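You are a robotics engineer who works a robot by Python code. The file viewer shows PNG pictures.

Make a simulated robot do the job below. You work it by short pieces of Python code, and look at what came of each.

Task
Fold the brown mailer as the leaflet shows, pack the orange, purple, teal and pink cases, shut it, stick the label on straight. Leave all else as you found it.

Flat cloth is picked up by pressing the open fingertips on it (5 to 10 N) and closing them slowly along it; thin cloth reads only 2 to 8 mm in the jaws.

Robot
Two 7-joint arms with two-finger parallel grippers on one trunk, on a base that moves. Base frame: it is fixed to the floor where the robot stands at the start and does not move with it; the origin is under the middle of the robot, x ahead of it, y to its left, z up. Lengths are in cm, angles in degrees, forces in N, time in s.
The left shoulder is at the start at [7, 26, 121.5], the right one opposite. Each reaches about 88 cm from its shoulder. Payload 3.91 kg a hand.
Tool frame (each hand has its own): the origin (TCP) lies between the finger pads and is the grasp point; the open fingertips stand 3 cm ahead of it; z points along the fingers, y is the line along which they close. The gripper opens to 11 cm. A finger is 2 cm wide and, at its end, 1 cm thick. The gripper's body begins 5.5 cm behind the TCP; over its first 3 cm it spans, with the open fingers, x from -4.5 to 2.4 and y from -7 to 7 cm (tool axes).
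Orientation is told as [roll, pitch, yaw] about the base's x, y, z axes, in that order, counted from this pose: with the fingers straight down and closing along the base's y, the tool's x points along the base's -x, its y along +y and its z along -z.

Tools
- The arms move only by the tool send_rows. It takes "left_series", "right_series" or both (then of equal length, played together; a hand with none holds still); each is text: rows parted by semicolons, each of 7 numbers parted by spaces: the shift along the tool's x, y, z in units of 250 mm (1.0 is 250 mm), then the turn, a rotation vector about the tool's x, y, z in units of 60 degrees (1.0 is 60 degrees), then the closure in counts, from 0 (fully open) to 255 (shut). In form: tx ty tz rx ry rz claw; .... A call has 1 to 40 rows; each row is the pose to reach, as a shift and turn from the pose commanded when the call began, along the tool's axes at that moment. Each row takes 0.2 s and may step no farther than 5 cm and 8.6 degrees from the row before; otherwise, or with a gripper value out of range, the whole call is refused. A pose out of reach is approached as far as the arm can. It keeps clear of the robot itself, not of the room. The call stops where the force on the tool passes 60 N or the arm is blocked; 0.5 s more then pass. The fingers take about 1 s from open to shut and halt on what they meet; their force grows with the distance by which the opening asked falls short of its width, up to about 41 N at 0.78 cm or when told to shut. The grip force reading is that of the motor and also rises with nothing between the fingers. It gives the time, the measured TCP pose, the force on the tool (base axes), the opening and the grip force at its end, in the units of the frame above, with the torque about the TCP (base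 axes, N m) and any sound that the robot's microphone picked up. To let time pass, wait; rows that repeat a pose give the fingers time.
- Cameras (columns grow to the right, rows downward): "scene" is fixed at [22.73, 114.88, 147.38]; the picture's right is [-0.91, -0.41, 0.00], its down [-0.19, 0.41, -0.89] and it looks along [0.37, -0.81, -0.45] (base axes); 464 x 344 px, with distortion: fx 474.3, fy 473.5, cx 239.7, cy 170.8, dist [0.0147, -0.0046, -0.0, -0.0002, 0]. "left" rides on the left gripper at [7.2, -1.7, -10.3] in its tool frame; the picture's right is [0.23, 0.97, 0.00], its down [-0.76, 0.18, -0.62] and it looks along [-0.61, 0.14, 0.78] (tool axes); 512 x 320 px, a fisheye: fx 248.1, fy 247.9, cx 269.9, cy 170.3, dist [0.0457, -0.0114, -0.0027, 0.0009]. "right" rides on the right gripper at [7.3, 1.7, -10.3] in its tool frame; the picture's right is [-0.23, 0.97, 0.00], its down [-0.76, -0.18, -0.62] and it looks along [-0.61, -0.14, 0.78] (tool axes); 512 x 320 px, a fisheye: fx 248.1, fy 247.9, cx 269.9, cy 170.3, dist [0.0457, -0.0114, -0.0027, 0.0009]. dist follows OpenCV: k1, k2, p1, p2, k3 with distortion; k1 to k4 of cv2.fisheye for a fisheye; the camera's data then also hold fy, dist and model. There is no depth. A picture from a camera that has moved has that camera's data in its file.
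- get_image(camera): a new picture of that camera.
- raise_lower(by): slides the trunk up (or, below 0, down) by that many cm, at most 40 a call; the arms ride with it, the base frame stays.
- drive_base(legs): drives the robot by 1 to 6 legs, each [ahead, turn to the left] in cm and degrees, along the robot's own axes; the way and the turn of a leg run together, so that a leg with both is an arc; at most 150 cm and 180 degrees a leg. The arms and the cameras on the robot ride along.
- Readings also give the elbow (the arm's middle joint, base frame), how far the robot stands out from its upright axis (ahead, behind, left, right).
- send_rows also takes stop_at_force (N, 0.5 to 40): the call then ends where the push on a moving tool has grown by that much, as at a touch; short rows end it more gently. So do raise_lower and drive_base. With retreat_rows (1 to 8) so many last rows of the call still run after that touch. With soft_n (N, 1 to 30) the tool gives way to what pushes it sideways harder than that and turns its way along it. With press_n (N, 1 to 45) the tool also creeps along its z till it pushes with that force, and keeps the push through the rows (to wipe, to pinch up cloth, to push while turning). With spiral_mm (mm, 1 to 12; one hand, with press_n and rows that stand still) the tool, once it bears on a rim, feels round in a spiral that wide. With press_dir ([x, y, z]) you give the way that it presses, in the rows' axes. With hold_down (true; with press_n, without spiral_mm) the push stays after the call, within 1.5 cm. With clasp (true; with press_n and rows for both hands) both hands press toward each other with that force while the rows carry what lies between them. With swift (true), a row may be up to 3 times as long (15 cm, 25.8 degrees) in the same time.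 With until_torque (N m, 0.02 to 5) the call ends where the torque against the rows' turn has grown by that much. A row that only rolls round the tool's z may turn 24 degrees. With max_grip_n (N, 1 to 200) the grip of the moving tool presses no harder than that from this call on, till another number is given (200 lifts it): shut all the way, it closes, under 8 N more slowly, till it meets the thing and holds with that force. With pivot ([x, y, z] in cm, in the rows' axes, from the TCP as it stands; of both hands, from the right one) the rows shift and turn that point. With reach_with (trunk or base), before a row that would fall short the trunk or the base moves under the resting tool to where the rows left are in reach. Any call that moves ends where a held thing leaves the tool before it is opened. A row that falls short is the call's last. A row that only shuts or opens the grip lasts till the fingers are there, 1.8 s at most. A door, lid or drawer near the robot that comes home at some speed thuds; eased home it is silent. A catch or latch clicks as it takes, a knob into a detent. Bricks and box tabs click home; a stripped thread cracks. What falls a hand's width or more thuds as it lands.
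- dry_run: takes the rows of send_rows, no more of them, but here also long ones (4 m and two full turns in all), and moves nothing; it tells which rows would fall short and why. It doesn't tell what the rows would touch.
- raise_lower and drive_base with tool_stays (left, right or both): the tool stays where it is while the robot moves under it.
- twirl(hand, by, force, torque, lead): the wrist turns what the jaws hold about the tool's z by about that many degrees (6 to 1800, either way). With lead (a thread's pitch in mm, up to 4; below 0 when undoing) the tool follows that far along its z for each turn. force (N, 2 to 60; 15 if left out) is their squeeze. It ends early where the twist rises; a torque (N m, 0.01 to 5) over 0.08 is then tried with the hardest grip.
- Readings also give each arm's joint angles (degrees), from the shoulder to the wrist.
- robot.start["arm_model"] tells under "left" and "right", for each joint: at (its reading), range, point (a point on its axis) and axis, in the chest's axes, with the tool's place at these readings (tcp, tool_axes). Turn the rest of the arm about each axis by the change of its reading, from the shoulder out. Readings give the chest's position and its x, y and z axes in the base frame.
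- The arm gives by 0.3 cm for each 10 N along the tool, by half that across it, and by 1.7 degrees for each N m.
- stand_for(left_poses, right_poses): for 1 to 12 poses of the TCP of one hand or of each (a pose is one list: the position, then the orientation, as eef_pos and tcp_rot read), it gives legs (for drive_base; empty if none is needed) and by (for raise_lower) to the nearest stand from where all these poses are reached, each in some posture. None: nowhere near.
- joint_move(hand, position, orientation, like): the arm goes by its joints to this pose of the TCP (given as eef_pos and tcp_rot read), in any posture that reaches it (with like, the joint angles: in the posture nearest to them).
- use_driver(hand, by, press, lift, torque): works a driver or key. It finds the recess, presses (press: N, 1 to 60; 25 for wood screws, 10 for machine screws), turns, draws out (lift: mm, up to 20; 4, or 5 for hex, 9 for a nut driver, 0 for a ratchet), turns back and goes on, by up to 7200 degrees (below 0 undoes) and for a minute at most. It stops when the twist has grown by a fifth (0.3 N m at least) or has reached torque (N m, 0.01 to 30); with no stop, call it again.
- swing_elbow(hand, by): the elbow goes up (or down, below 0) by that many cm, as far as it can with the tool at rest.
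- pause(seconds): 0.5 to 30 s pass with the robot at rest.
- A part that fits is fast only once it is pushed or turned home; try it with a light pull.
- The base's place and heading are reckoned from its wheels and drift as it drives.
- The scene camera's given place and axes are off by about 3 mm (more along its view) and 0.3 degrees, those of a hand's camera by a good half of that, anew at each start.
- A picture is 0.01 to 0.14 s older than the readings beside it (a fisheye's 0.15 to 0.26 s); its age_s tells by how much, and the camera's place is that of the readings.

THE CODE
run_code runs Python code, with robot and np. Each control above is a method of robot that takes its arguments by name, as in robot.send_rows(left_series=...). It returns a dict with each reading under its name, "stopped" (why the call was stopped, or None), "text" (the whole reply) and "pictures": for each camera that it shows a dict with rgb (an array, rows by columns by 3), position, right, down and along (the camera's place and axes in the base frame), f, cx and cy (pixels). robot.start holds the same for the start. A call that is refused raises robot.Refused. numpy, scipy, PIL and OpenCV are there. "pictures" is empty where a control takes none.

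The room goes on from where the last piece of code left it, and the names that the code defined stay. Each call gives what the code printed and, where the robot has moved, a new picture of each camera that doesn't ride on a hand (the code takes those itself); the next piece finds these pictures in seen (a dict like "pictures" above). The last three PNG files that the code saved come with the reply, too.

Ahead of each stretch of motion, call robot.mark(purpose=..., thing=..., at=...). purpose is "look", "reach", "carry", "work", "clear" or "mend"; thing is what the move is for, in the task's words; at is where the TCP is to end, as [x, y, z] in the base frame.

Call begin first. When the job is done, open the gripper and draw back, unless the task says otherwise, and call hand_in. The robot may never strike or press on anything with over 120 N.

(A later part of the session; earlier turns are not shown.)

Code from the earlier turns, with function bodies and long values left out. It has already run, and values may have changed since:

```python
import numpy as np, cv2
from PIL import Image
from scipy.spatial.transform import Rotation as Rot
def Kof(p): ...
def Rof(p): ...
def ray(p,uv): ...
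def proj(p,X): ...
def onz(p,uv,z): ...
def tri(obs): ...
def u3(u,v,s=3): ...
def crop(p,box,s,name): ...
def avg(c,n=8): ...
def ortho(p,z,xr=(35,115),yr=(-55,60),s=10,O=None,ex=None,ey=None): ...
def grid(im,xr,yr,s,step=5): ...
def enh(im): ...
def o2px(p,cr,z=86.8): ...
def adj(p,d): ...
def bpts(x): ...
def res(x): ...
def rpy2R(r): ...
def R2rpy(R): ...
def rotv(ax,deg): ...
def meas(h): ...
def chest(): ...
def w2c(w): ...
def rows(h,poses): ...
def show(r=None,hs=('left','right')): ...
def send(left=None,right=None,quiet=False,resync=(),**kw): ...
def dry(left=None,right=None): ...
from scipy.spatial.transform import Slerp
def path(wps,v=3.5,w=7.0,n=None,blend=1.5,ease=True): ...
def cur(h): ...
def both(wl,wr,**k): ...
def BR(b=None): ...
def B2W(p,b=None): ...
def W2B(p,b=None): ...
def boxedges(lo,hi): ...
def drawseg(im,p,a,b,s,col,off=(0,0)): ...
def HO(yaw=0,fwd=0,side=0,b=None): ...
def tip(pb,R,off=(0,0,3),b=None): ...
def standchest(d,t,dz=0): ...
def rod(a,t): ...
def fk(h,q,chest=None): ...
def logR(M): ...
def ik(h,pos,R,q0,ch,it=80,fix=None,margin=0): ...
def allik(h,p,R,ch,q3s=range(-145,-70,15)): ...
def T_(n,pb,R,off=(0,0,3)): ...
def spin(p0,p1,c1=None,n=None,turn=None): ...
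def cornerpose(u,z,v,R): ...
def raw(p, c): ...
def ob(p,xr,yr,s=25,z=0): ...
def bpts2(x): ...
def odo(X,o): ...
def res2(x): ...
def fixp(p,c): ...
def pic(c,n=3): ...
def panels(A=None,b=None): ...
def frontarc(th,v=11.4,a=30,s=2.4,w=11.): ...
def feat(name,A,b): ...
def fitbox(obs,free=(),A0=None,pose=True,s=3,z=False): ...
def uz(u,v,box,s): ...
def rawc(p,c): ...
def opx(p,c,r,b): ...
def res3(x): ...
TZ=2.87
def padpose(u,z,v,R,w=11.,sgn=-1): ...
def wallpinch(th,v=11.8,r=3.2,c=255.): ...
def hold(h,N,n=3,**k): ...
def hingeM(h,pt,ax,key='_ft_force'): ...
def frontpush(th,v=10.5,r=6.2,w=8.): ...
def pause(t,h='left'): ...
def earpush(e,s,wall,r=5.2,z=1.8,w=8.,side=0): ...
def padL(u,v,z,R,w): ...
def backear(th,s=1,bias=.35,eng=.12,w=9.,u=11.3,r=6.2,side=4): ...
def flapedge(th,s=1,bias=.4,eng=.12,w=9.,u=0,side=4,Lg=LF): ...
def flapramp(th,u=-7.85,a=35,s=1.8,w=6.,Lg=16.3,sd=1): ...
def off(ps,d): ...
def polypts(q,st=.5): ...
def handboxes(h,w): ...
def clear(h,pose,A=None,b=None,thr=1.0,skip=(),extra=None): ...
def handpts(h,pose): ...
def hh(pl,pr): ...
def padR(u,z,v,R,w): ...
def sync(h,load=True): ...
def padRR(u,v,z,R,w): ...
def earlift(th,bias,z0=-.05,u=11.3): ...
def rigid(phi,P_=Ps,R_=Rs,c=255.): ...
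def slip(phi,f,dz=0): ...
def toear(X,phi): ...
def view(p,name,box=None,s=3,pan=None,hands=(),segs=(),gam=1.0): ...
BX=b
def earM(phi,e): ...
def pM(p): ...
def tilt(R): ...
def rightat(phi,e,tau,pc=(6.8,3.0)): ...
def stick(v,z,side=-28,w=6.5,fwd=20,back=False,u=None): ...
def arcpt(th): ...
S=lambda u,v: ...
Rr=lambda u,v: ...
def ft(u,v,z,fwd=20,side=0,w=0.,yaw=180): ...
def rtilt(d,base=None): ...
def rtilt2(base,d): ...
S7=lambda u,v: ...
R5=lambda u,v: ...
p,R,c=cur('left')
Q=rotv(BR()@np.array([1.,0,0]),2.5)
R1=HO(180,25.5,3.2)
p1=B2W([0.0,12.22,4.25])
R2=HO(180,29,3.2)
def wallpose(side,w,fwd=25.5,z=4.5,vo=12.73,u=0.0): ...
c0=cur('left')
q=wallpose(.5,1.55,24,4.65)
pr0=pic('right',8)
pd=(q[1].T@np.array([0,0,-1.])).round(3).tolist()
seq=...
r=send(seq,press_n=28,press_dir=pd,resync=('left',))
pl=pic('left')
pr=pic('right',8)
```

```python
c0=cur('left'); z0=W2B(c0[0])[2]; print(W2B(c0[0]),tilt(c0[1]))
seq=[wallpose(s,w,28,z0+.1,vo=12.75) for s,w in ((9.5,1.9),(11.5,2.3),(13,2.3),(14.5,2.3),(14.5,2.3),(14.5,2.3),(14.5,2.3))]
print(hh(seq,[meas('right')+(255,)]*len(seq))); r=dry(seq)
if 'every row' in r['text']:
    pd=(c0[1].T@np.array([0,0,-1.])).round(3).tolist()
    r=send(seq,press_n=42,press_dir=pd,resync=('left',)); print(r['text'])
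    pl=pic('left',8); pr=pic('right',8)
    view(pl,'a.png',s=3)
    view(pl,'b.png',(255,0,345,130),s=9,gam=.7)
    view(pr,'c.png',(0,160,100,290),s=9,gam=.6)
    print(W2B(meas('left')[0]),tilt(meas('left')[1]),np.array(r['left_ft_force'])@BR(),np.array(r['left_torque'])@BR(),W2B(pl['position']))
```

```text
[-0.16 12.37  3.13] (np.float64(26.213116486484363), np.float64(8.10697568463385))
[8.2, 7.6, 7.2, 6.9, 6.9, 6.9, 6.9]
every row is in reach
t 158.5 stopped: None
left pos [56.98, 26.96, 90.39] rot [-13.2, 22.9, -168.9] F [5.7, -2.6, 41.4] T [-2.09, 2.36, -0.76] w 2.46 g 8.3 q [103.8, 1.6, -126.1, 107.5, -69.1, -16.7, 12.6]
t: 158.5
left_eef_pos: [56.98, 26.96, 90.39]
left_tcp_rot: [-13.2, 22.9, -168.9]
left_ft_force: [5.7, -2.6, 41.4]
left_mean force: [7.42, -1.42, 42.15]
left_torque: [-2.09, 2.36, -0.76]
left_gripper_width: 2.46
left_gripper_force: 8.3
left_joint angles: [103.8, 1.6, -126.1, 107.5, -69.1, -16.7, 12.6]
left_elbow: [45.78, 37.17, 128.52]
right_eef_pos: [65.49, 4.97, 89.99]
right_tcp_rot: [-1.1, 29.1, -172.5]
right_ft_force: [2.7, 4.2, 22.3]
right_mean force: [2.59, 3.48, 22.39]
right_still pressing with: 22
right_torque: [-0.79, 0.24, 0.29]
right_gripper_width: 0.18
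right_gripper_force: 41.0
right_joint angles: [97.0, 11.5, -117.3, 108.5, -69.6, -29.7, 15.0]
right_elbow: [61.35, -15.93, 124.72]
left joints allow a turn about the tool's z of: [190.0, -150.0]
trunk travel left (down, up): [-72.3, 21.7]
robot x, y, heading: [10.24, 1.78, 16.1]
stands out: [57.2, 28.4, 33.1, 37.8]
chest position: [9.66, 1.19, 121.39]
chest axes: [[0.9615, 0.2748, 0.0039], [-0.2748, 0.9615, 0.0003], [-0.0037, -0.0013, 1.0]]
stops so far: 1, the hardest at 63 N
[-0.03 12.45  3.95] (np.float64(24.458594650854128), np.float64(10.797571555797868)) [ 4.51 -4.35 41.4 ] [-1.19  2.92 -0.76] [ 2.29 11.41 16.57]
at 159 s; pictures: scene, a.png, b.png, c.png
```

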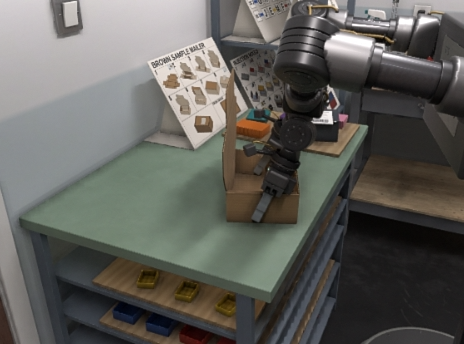

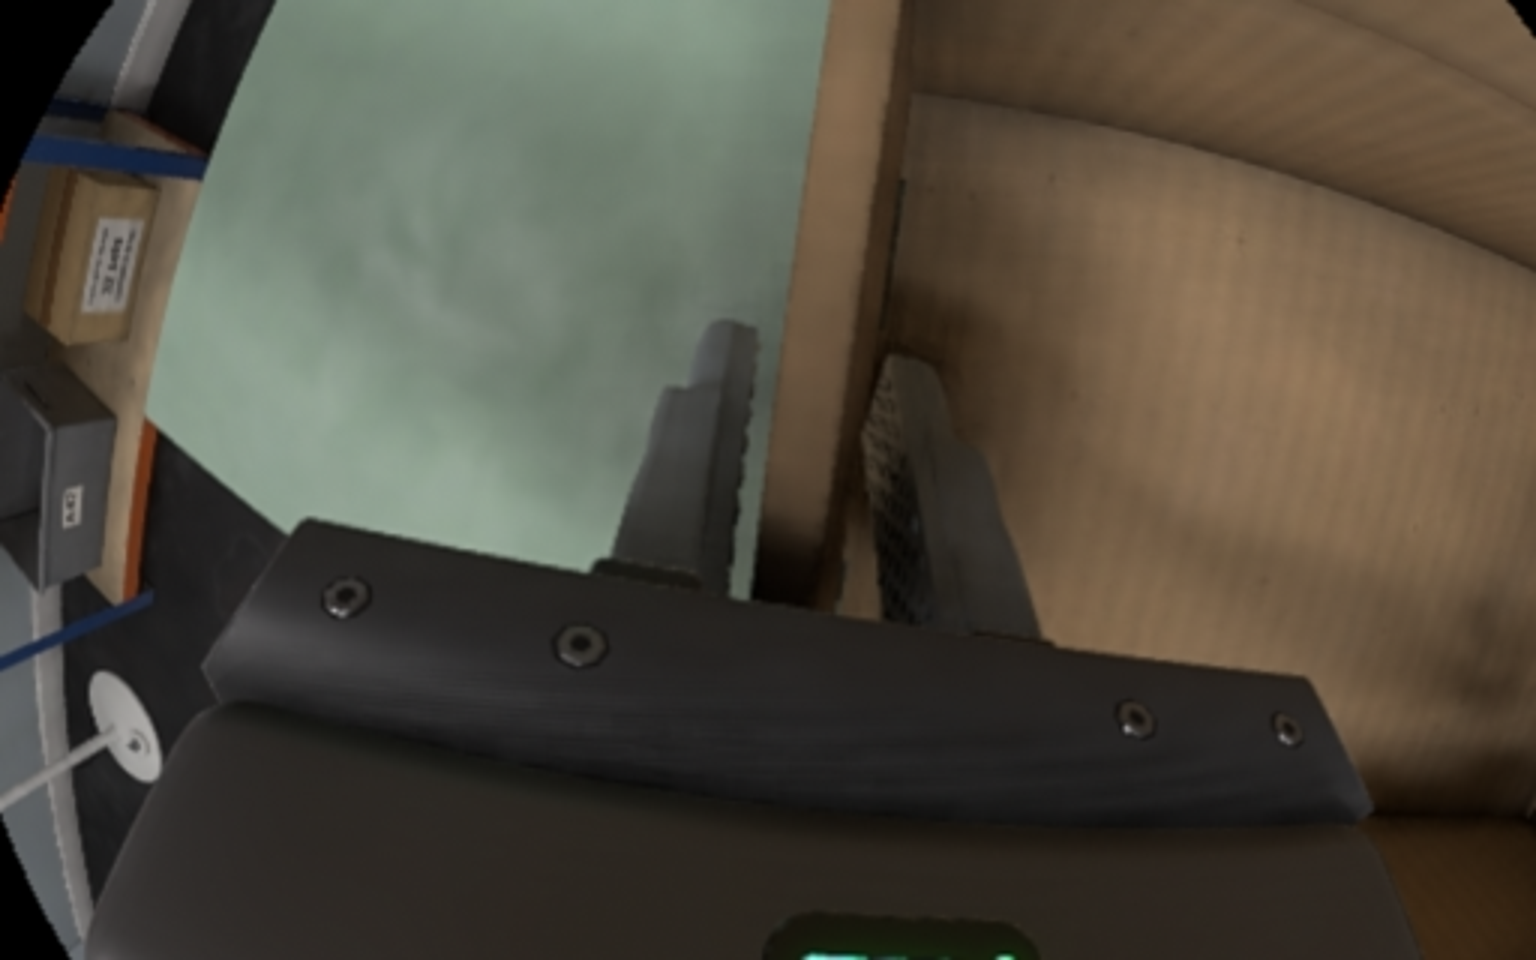

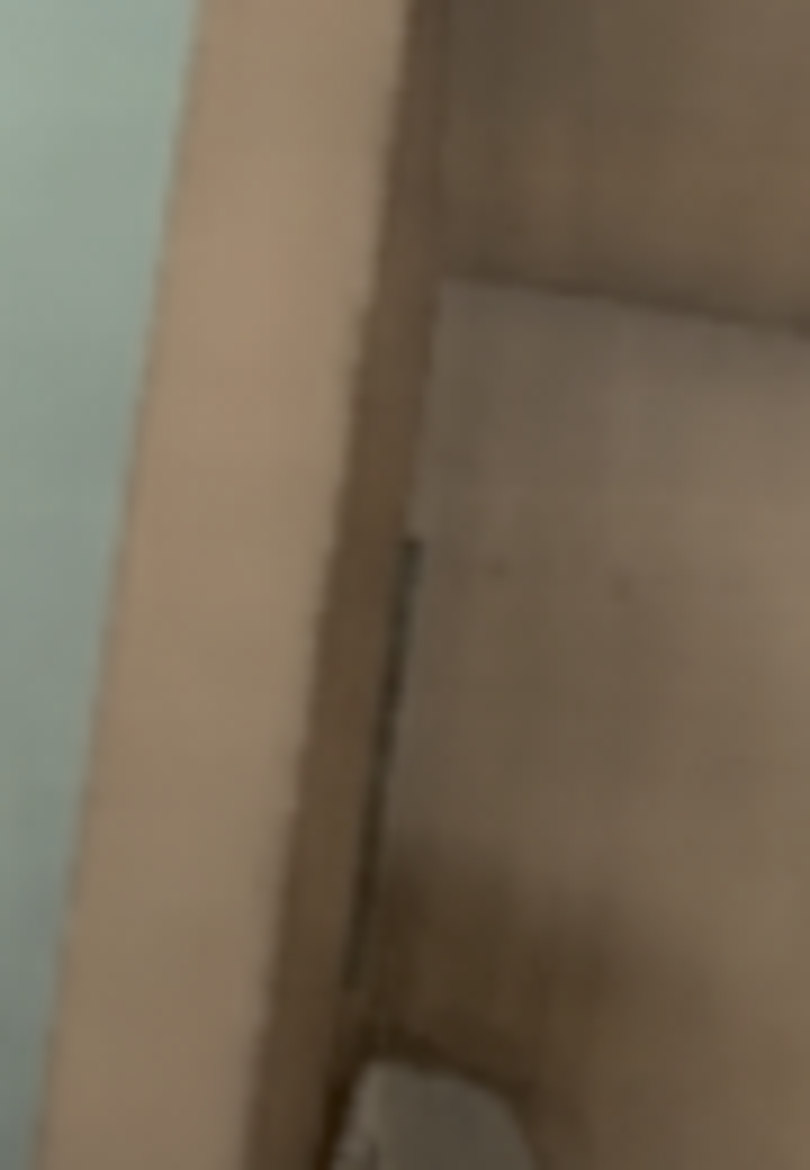

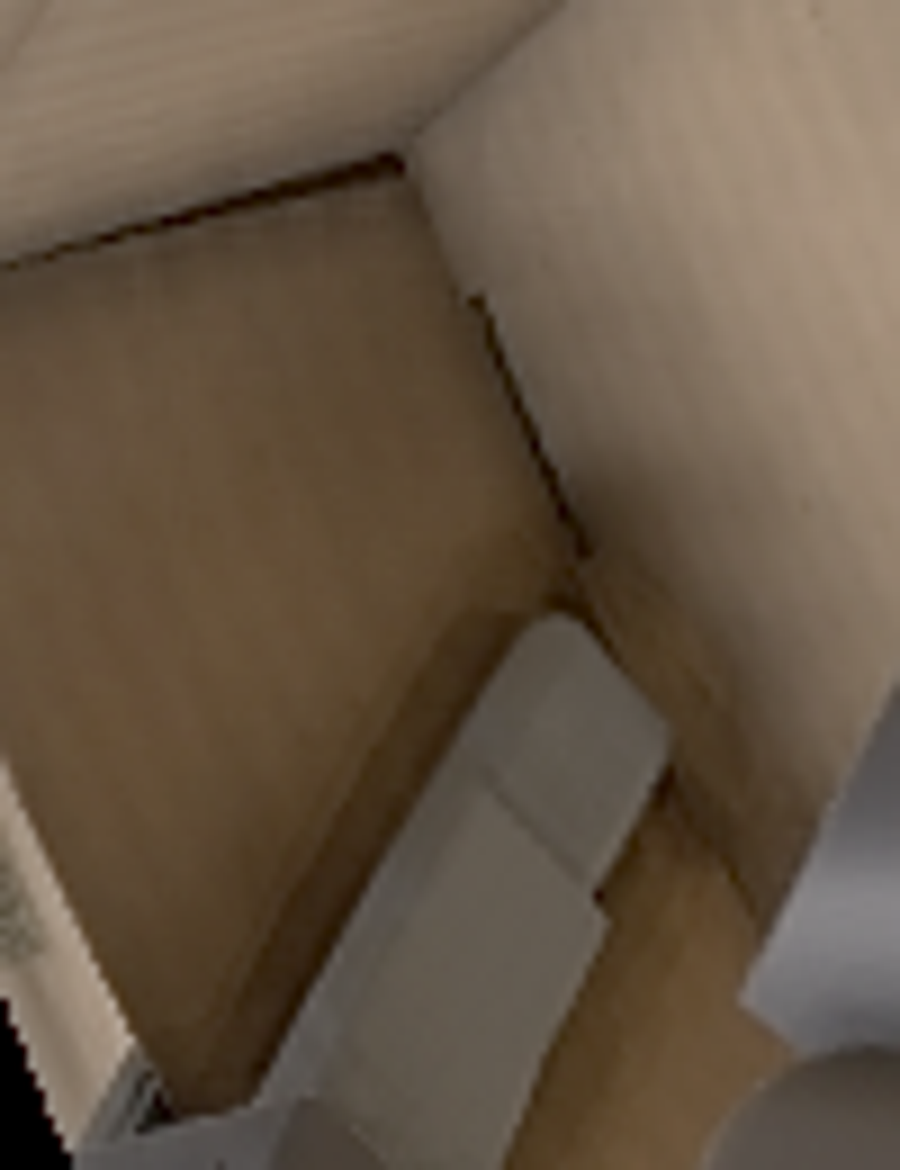

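```python
from scipy.ndimage import map_coordinates
def prof(p,u0,u1,vs,z):
    out=[]
    for v in vs:
        X=np.array([B2W([u,v,z]) for u in np.linspace(u0,u1,15)]); uv=np.array([proj(p,x) for x in X])
        out.append([map_coordinates(p['rgb'][...,k].astype(float),[uv[:,1],uv[:,0]],order=1).mean() for k in range(3)])
    return np.array(out)
vs=np.arange(11.0,13.6,.05)
a=prof(pl,3,5.5,vs,8.0); b1=prof(pl,3.2,5.4,vs,0); b2=prof(pl,6.3,7.2,vs,0)
c1=prof(pr,3.2,5.4,vs,0); c2=prof(pr,6.3,7.2,vs,0); d1=prof(pr0,3.2,5.4,vs,0); d2=prof(pr0,6.3,7.2,vs,0)
print('v   top(L) slot(L) noslot(L) | slot(R) noslot(R) | off slot(R) off noslot(R)')
for i,v in enumerate(vs): print('%.2f'%v,a[i].round(),b1[i].round(),b2[i,0].round(),'|',c1[i,0].round(),c2[i,0].round(),'|',d1[i,0].round(),d2[i,0].round())
print(W2B(pr['position']))
vs2=np.arange(-13.2,-11.2,.05); e=prof(pr,3.4,5.2,vs2,0); print([(round(v,2),int(x[0]),int(x[1])) for v,x in zip(vs2,e)])
```

```text
v   top(L) slot(L) noslot(L) | slot(R) noslot(R) | off slot(R) off noslot(R)
11.00 [74. 60. 44.] [66. 52. 36.] 75.0 | 51.0 64.0 | 56.0 68.0
11.05 [73. 58. 43.] [66. 52. 36.] 74.0 | 51.0 63.0 | 55.0 67.0
11.10 [71. 57. 42.] [66. 52. 36.] 74.0 | 50.0 63.0 | 55.0 67.0
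11.15 [70. 56. 41.] [66. 52. 36.] 73.0 | 50.0 62.0 | 54.0 67.0
11.20 [69. 55. 40.] [66. 52. 36.] 73.0 | 49.0 61.0 | 54.0 66.0
11.25 [69. 55. 40.] [66. 52. 36.] 73.0 | 48.0 61.0 | 53.0 65.0
11.30 [69. 55. 40.] [66. 52. 36.] 73.0 | 47.0 60.0 | 53.0 64.0
11.35 [69. 55. 40.] [65. 51. 36.] 73.0 | 47.0 59.0 | 52.0 63.0
11.40 [69. 55. 40.] [64. 51. 36.] 73.0 | 46.0 59.0 | 50.0 61.0
11.45 [67. 53. 39.] [63. 49. 34.] 73.0 | 45.0 58.0 | 47.0 60.0
11.50 [65. 51. 38.] [62. 48. 34.] 72.0 | 44.0 57.0 | 41.0 57.0
11.55 [63. 51. 37.] [61. 47. 33.] 70.0 | 44.0 56.0 | 34.0 55.0
11.60 [62. 50. 37.] [60. 47. 33.] 68.0 | 43.0 55.0 | 27.0 52.0
11.65 [55. 45. 32.] [60. 47. 33.] 67.0 | 42.0 55.0 | 22.0 50.0
11.70 [53. 42. 29.] [59. 47. 33.] 66.0 | 39.0 54.0 | 20.0 48.0
11.75 [56. 42. 28.] [59. 47. 34.] 66.0 | 34.0 53.0 | 21.0 46.0
11.80 [58. 43. 28.] [55. 45. 33.] 67.0 | 29.0 52.0 | 25.0 44.0
11.85 [60. 44. 29.] [46. 37. 26.] 68.0 | 23.0 51.0 | 29.0 43.0
11.90 [61. 45. 30.] [38. 30. 19.] 68.0 | 18.0 50.0 | 33.0 42.0
11.95 [64. 48. 32.] [37. 29. 18.] 68.0 | 15.0 49.0 | 35.0 41.0
12.00 [84. 66. 48.] [44. 33. 21.] 66.0 | 14.0 48.0 | 37.0 40.0
12.05 [105.  84.  63.] [52. 39. 25.] 61.0 | 15.0 46.0 | 38.0 40.0
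12.10 [114.  92.  69.] [56. 41. 27.] 59.0 | 18.0 45.0 | 39.0 39.0
12.15 [117.  94.  70.] [58. 42. 26.] 60.0 | 21.0 44.0 | 39.0 39.0
12.20 [119.  95.  71.] [58. 42. 26.] 62.0 | 24.0 42.0 | 40.0 39.0
12.25 [120.  97.  72.] [59. 43. 27.] 62.0 | 26.0 40.0 | 41.0 39.0
12.30 [122.  98.  73.] [60. 43. 28.] 63.0 | 28.0 38.0 | 41.0 39.0
12.35 [123.  99.  74.] [60. 43. 28.] 63.0 | 29.0 36.0 | 42.0 40.0
12.40 [124.  99.  74.] [60. 44. 28.] 63.0 | 29.0 33.0 | 42.0 40.0
12.45 [124. 100.  75.] [65. 48. 32.] 63.0 | 30.0 32.0 | 43.0 41.0
12.50 [124. 100.  75.] [75. 58. 40.] 68.0 | 31.0 31.0 | 43.0 42.0
12.55 [124. 100.  75.] [88. 70. 51.] 80.0 | 31.0 31.0 | 44.0 42.0
12.60 [124. 100.  74.] [98. 78. 58.] 95.0 | 32.0 31.0 | 44.0 43.0
12.65 [123.  99.  74.] [104.  84.  62.] 105.0 | 33.0 32.0 | 45.0 43.0
12.70 [121.  98.  73.] [108.  87.  65.] 112.0 | 34.0 32.0 | 45.0 44.0
12.75 [114.  96.  73.] [111.  90.  67.] 117.0 | 34.0 33.0 | 46.0 44.0
12.80 [109. 103.  85.] [113.  91.  68.] 119.0 | 35.0 33.0 | 46.0 45.0
12.85 [109. 116. 101.] [113.  91.  68.] 120.0 | 36.0 34.0 | 47.0 45.0
12.90 [108. 120. 106.] [114.  92.  68.] 121.0 | 36.0 34.0 | 47.0 46.0
12.95 [107. 120. 106.] [115.  93.  69.] 122.0 | 37.0 35.0 | 48.0 46.0
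13.00 [108. 120. 107.] [115.  93.  69.] 123.0 | 38.0 35.0 | 48.0 47.0
13.05 [108. 121. 107.] [116.  93.  69.] 124.0 | 38.0 36.0 | 49.0 47.0
13.10 [108. 121. 108.] [116.  93.  70.] 125.0 | 39.0 37.0 | 49.0 48.0
13.15 [109. 121. 108.] [116.  94.  70.] 126.0 | 39.0 37.0 | 50.0 48.0
13.20 [109. 122. 108.] [117.  94.  70.] 127.0 | 40.0 38.0 | 50.0 49.0
13.25 [109. 122. 108.] [117.  94.  70.] 128.0 | 40.0 38.0 | 51.0 49.0
13.30 [109. 122. 109.] [117.  94.  70.] 128.0 | 41.0 39.0 | 51.0 49.0
13.35 [110. 123. 109.] [117.  94.  70.] 129.0 | 41.0 39.0 | 52.0 50.0
13.40 [111. 124. 110.] [117.  94.  70.] 129.0 | 42.0 39.0 | 52.0 50.0
13.45 [111. 124. 110.] [117.  94.  70.] 129.0 | 42.0 40.0 | 52.0 51.0
13.50 [112. 125. 111.] [117.  94.  70.] 129.0 | 42.0 40.0 | 53.0 51.0
13.55 [113. 126. 112.] [117.  94.  70.] 129.0 | 43.0 41.0 | 53.0 52.0
[  1.38 -13.28  15.99]
[(np.float64(-13.2), 43, 33), (np.float64(-13.15), 43, 33), (np.float64(-13.1), 42, 32), (np.float64(-13.05), 41, 31), (np.float64(-13.0), 40, 30), (np.float64(-12.95), 39, 29), (np.float64(-12.9), 39, 29), (np.float64(-12.85), 39, 30), (np.float64(-12.8), 39, 30), (np.float64(-12.75), 40, 30), (np.float64(-12.7), 40, 31), (np.float64(-12.65), 40, 32), (np.float64(-12.6), 35, 29), (np.float64(-12.55), 25, 20), (np.float64(-12.5), 16, 14), (np.float64(-12.45), 14, 14), (np.float64(-12.4), 14, 14), (np.float64(-12.35), 15, 15), (np.float64(-12.3), 15, 15), (np.float64(-12.25), 15, 14), (np.float64(-12.2), 15, 14), (np.float64(-12.15), 17, 14), (np.float64(-12.1), 22, 17), (np.float64(-12.05), 28, 21), (np.float64(-12.0), 33, 24), (np.float64(-11.95), 35, 26), (np.float64(-11.9), 37, 27), (np.float64(-11.85), 41, 30), (np.float64(-11.8), 45, 33), (np.float64(-11.75), 48, 35), (np.float64(-11.7), 50, 37), (np.float64(-11.65), 51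, 38), (np.float64(-11.6), 53, 39), (np.float64(-11.55), 54, 40), (np.float64(-11.5), 55, 42), (np.float64(-11.45), 57, 43), (np.float64(-11.4), 58, 44), (np.float64(-11.35), 59, 44), (np.float64(-11.3), 60, 45), (np.float64(-11.25), 61, 46)]
at 159 s; pictures: none, as the robot has not moved
```

```python
ps=pic('scene',10)
view(ps,'a.png',(275,140,315,230),14,gam=.55)
view(ps,'b.png',(212,170,252,230),18,gam=.55)
view(pr,'c.png',(280,130,350,215),12,gam=.5,pan={k:v for k,v in panels(dict(F=90,eFR=88)).items() if k in('eFR',)})
```

```text
at 159 s; pictures: a.png, b.png, c.png
```

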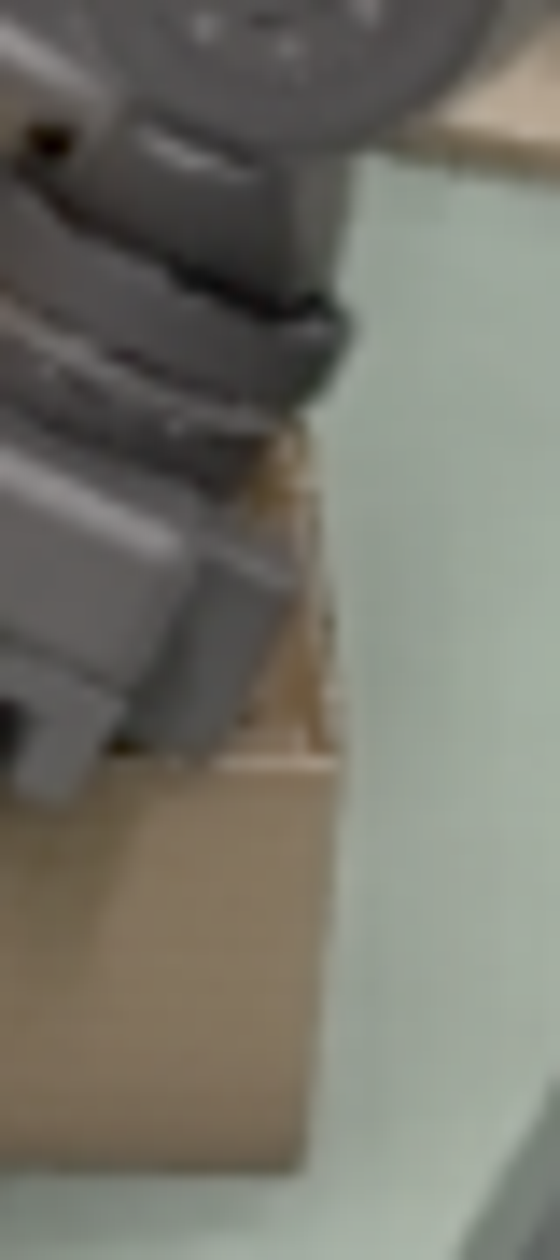

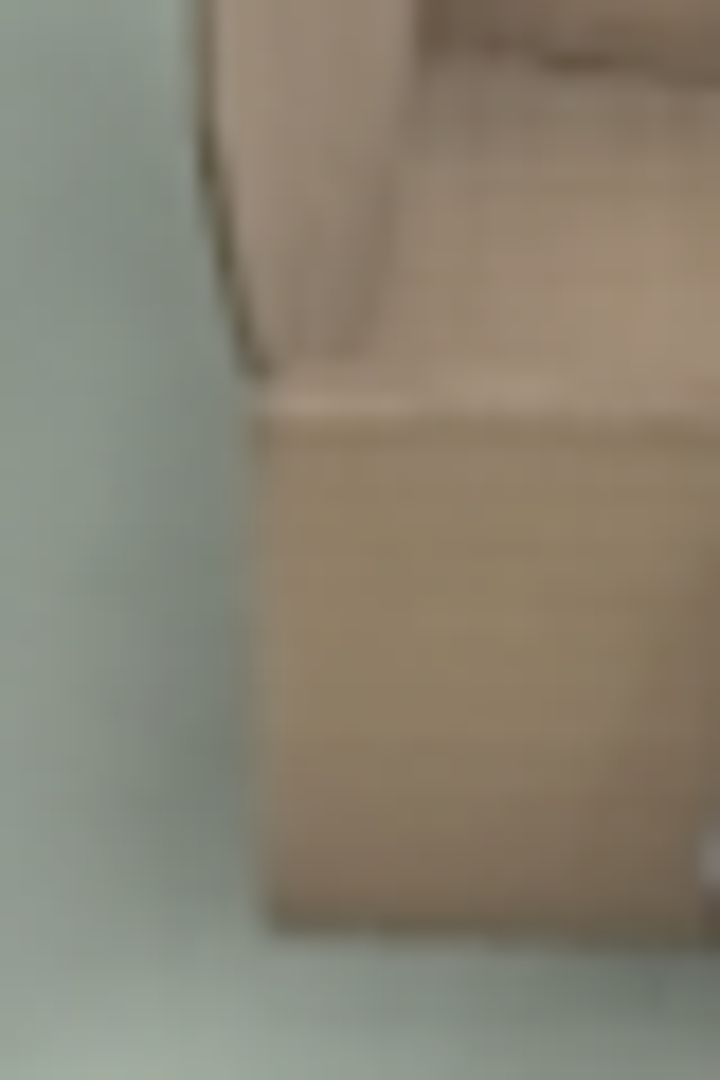

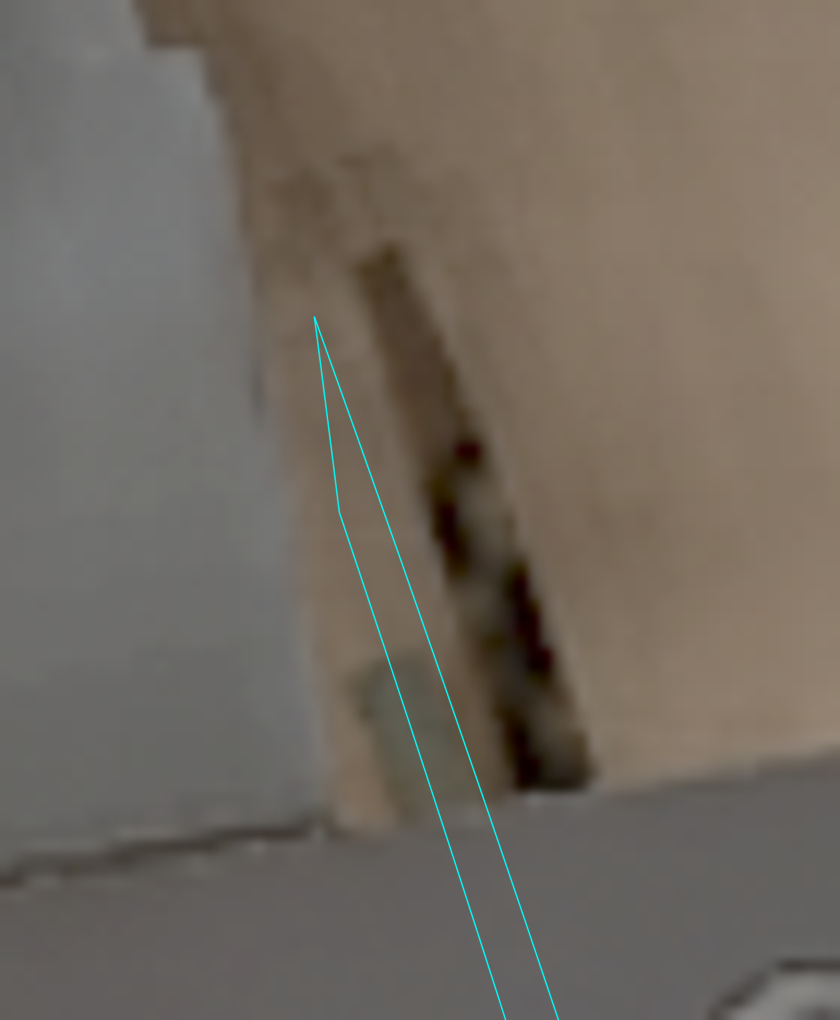

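```python
pr=pic('right',12); pl=pic('left',12)
def patch(p,u0,u1,v0,v1,z,res=.02,gain=2.0):
    U,V=np.meshgrid(np.arange(u1,u0,-res),np.arange(v1,v0,-res),indexing='ij')
    X=BX['c']+np.stack([U,V,np.full_like(U,z)],-1).reshape(-1,3)@BR().T
    uv=np.array([proj(p,x) for x in X])
    im=np.stack([map_coordinates(p['rgb'][...,k].astype(float),[uv[:,1],uv[:,0]],order=3) for k in range(3)],-1).reshape(*U.shape,3)
    return np.clip(im*gain,0,255).astype(np.uint8)
a=patch(pr,1.5,7,-30.5,-28,0,.025,1.7); b_=patch(pl,1.5,7,11,13.2,0,.025,2.6); c=patch(pr,1.5,7,-13.4,-11.2,0,.025,3); d=patch(pr,1.5,7,10.8,13.2,0,.025,3)
im=np.concatenate([a,b_,c,d],1); Image.fromarray(im).resize((im.shape[1]*4,im.shape[0]*4),Image.BICUBIC).save('a.png')
Image.fromarray(np.clip(pl['rgb'][50:120,285:310]*2.6,0,255).astype(np.uint8)).resize((25*16,70*16),Image.NEAREST).save('b.png')
Image.fromarray(np.clip(pr['rgb'][0:45,455:495]*1.7,0,255).astype(np.uint8)).resize((40*20,45*20),Image.NEAREST).save('c.png')
```

```text
at 159 s; pictures: a.png, b.png, c.png
```

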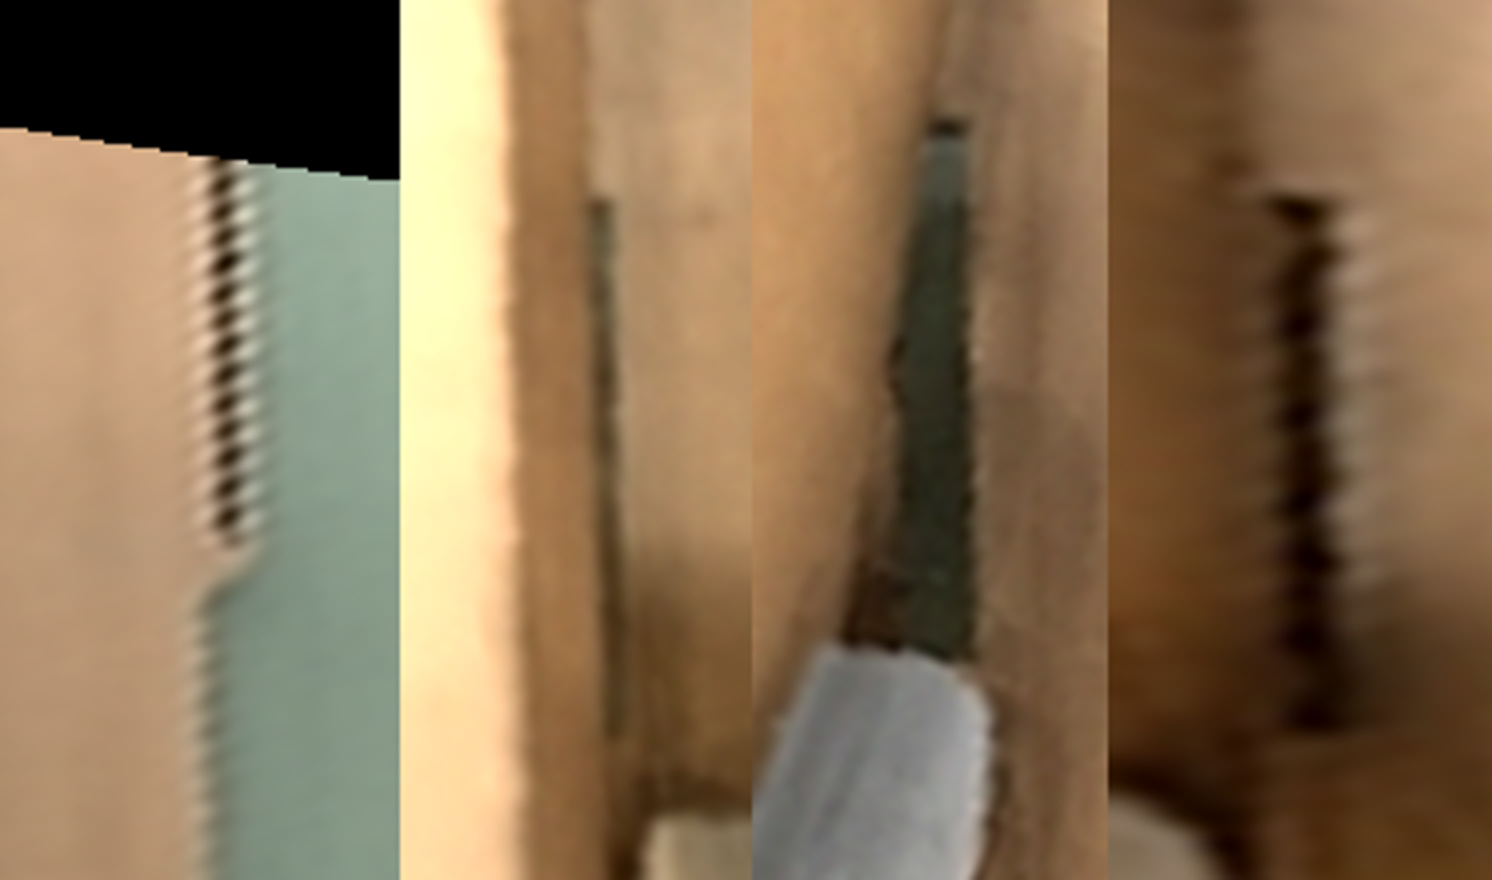

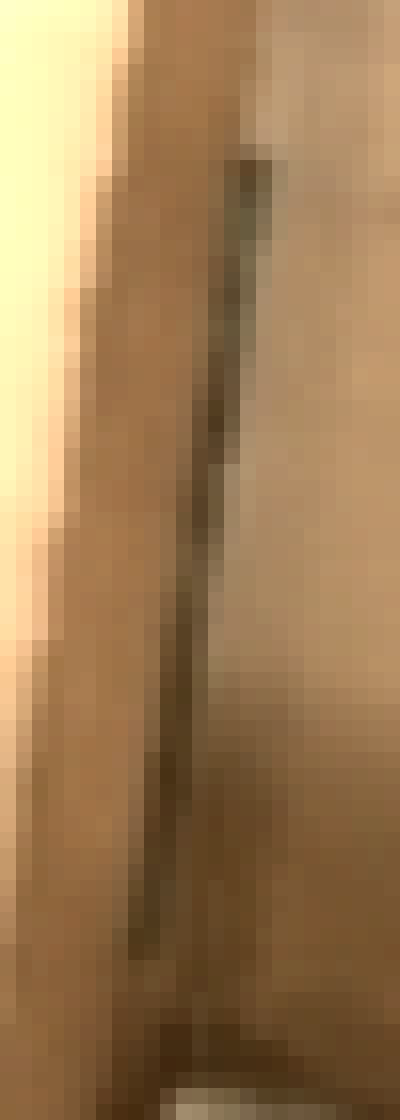

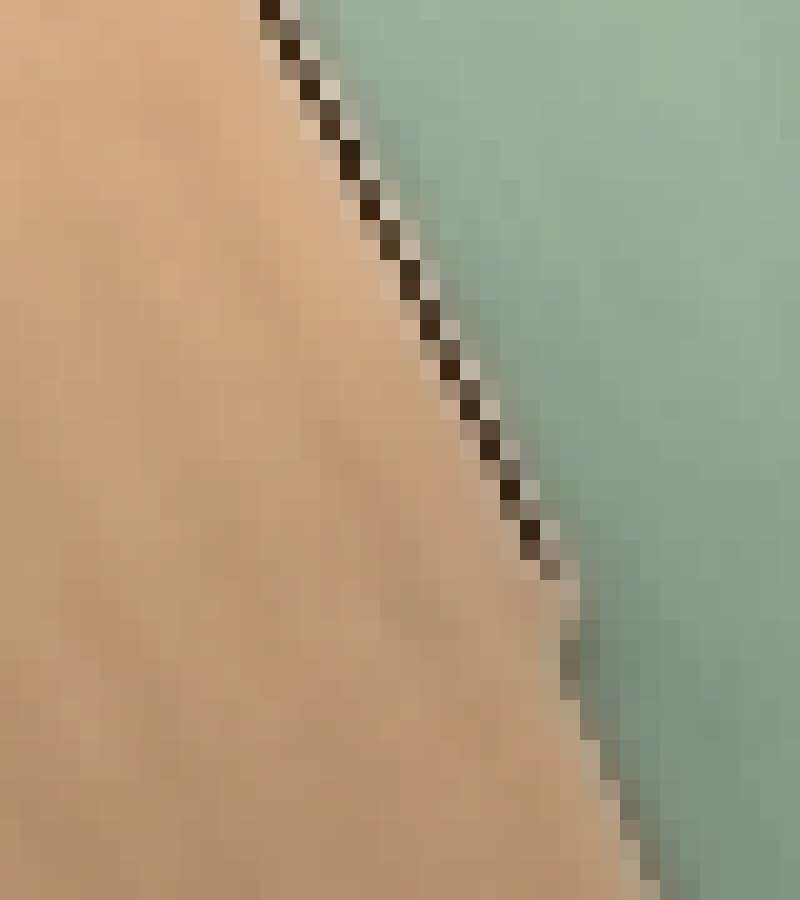

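```python
p,R,c=cur('left')
q=(p,R,w2c(6.5))
pd=(R.T@np.array([0,0,-1.])).round(3).tolist()
print('inner tip',W2B(meas('left')[0]+meas('left')[1]@np.array([-1,3.25+.95,TZ])))
q=(p,R,w2c(5.2))
print('inner tip',W2B(meas('left')[0]+meas('left')[1]@np.array([-1,2.6+.95,TZ])))
r=send([q]*5,press_n=35,press_dir=pd,resync=('left',)); print(r['text'])
pl1=pic('left',8); pr1=pic('right',8)
view(pl1,'a.png',s=3)
view(pl1,'b.png',(255,0,345,130),s=9,gam=.7)
view(pr1,'c.png',(0,160,100,290),s=9,gam=.6)
print(W2B(meas('left')[0]),tilt(meas('left')[1]),np.array(r['left_ft_force'])@BR(),np.array(r['left_torque'])@BR())
```

```text
inner tip [0.01 8.98 0.1 ]
inner tip [0.04 9.61 0.24]
t 160.1 stopped: None
left pos [56.86, 27.24, 90.36] rot [-15.3, 22.9, -167.7] F [4.3, -0.4, 35.7] T [-1.08, 2.25, 0.08] w 5.25 g 0.0 q [103.9, 0.3, -126.4, 106.7, -71.0, -15.4, 14.6]
t: 160.1
left_eef_pos: [56.86, 27.24, 90.36]
left_tcp_rot: [-15.3, 22.9, -167.7]
left_ft_force: [4.3, -0.4, 35.7]
left_mean force: [4.08, -0.91, 36.82]
left_torque: [-1.08, 2.25, 0.08]
left_gripper_width: 5.25
left_gripper_force: 0.0
left_joint angles: [103.9, 0.3, -126.4, 106.7, -71.0, -15.4, 14.6]
left_elbow: [46.01, 36.31, 128.61]
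right_eef_pos: [65.48, 4.97, 89.99]
right_tcp_rot: [-1.1, 29.1, -172.5]
right_ft_force: [2.6, 2.8, 21.0]
right_mean force: [2.56, 2.58, 21.4]
right_still pressing with: 22
right_torque: [-0.77, 0.18, 0.24]
right_gripper_width: 0.18
right_gripper_force: 41.3
right_joint angles: [97.0, 11.5, -117.3, 108.6, -69.7, -29.7, 15.0]
right_elbow: [61.35, -15.93, 124.72]
left joints allow a turn about the tool's z of: [190.0, -150.0]
trunk travel left (down, up): [-72.3, 21.7]
robot x, y, heading: [10.24, 1.78, 16.2]
stands out: [57.2, 28.4, 32.9, 37.8]
chest position: [9.67, 1.2, 121.39]
chest axes: [[0.9614, 0.2751, 0.0038], [-0.2751, 0.9614, 0.0002], [-0.0036, -0.0012, 1.0]]
stops so far: 1, the hardest at 63 N
[-0.05 12.76  3.92] (np.float64(24.51389404245933), np.float64(13.616600276108034)) [ 3.92 -1.81 35.7 ] [-0.27  2.48  0.08]
at 160 s; pictures: scene, a.png, b.png, c.png
```

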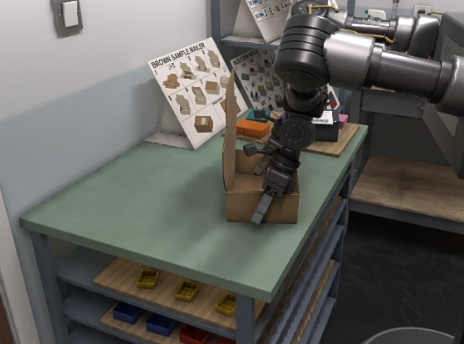

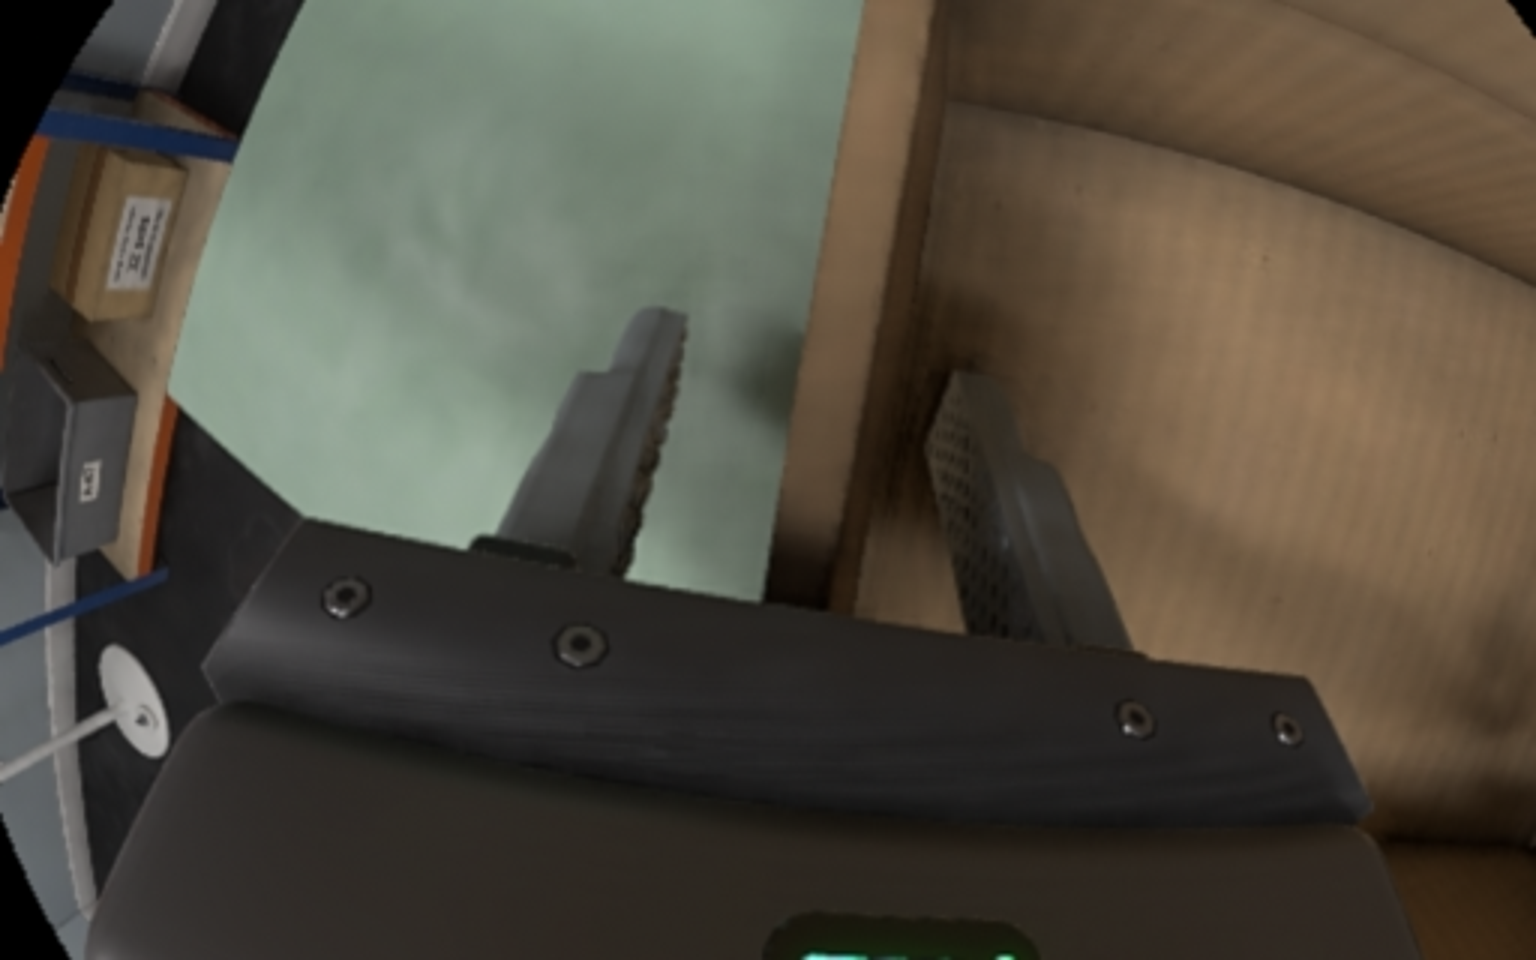

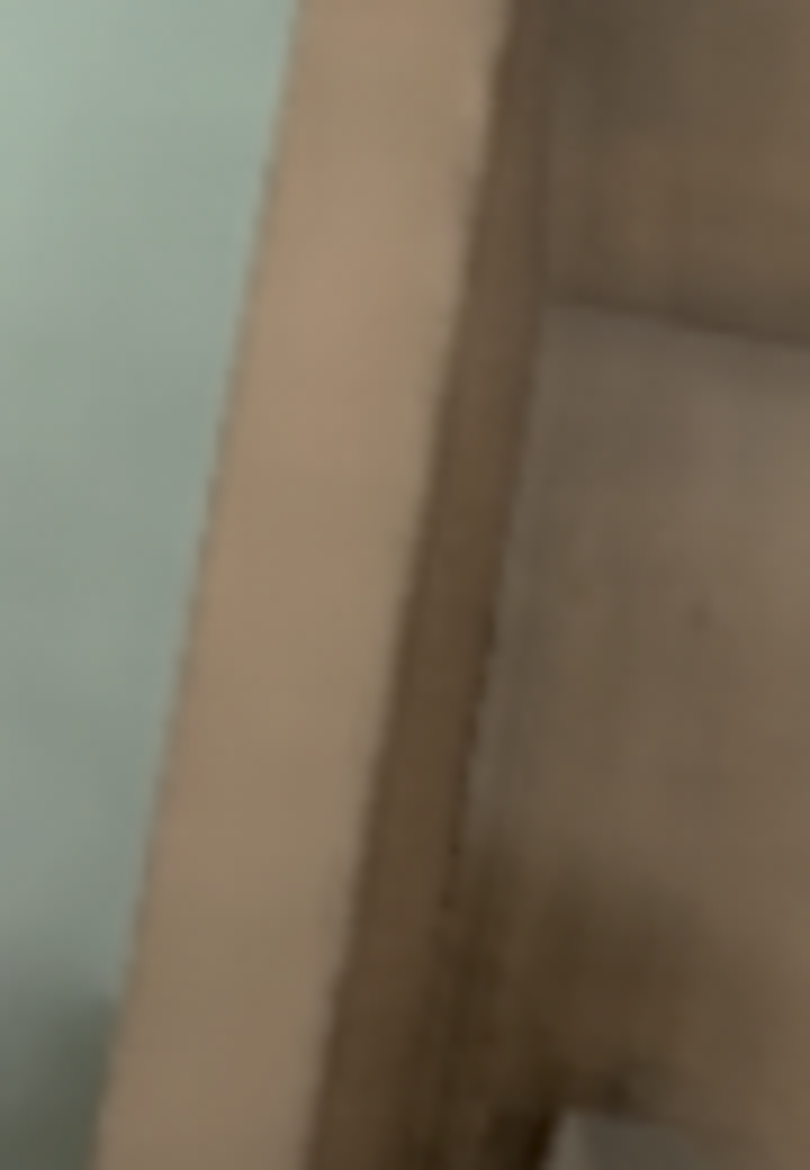

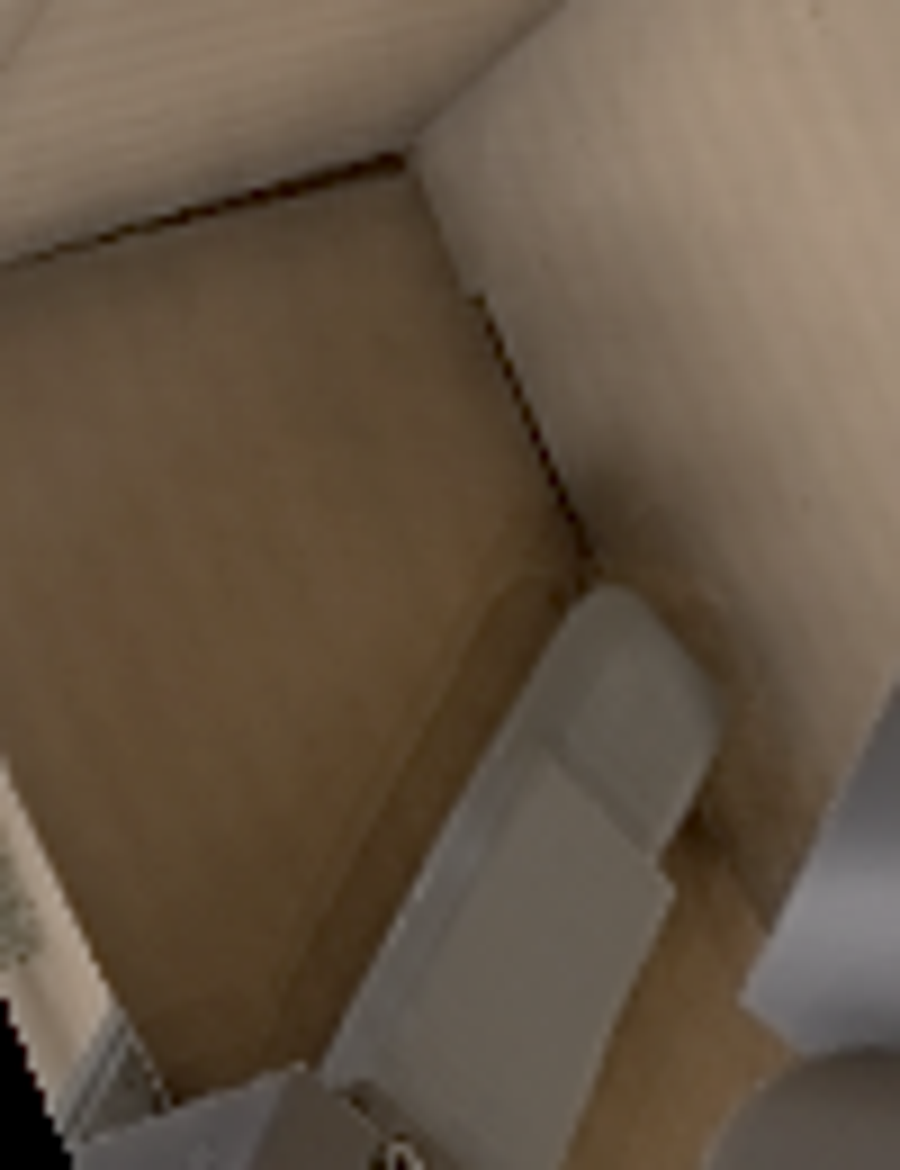

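```python
c0=cur('left'); p,R=meas('left')
q=(p+BR()@np.array([0,-.1,.9]),HO(180,24,11),c0[2])
seq=path([c0,q],n=4,ease=False)+[q]*2
r=send(seq); print(r['text'])
pl1=pic('left',8); pr1=pic('right',8)
view(pl1,'a.png',s=3)
view(pl1,'b.png',(255,0,345,130),s=9,gam=.7)
view(pr1,'c.png',(0,160,100,290),s=9,gam=.6)
print(W2B(meas('left')[0]),tilt(meas('left')[1]),np.array(r['left_mean force'])@BR(),np.array(r['left_torque'])@BR())
```

```text
t 162.2 stopped: None
left pos [56.8, 27.33, 90.87] rot [-12.3, 23.0, -165.5] F [0.1, 0.4, 1.6] T [0.01, 0.01, -0.01] w 5.25 g 0.1 q [104.4, 2.1, -125.2, 108.3, -70.1, -15.9, 15.7]
t: 162.2
left_eef_pos: [56.8, 27.33, 90.87]
left_tcp_rot: [-12.3, 23.0, -165.5]
left_ft_force: [0.1, 0.4, 1.6]
left_mean force: [0.09, 0.02, 0.3]
left_torque: [0.01, 0.01, -0.01]
left_gripper_width: 5.25
left_gripper_force: 0.1
left_joint angles: [104.4, 2.1, -125.2, 108.3, -70.1, -15.9, 15.7]
left_elbow: [45.57, 37.45, 129.28]
right_eef_pos: [65.46, 5.0, 89.86]
right_tcp_rot: [-1.1, 29.1, -172.5]
right_ft_force: [-0.9, 0.4, 22.0]
right_mean force: [-1.39, 0.72, 23.04]
right_still pressing with: 22
right_torque: [-0.66, 0.2, 0.16]
right_gripper_width: 0.18
right_gripper_force: 40.5
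right_joint angles: [97.1, 11.5, -117.2, 108.9, -69.9, -29.8, 15.6]
right_elbow: [61.35, -15.93, 124.72]
left joints allow a turn about the tool's z of: [190.0, -160.0]
trunk travel left (down, up): [-72.3, 21.7]
robot x, y, heading: [10.24, 1.78, 16.2]
stands out: [57.2, 28.4, 33.3, 37.7]
chest position: [9.81, 1.41, 121.35]
chest axes: [[0.9614, 0.2751, 0.0022], [-0.2751, 0.9614, -0.0008], [-0.0023, 0.0002, 1.0]]
stops so far: 1, the hardest at 63 N
[-0.08 12.86  4.43] (np.float64(23.90613403296186), np.float64(11.282089642404436)) [ 0.09 -0.01  0.3 ] [ 0.01  0.01 -0.01]
at 162 s; pictures: scene, a.png, b.png, c.png
```

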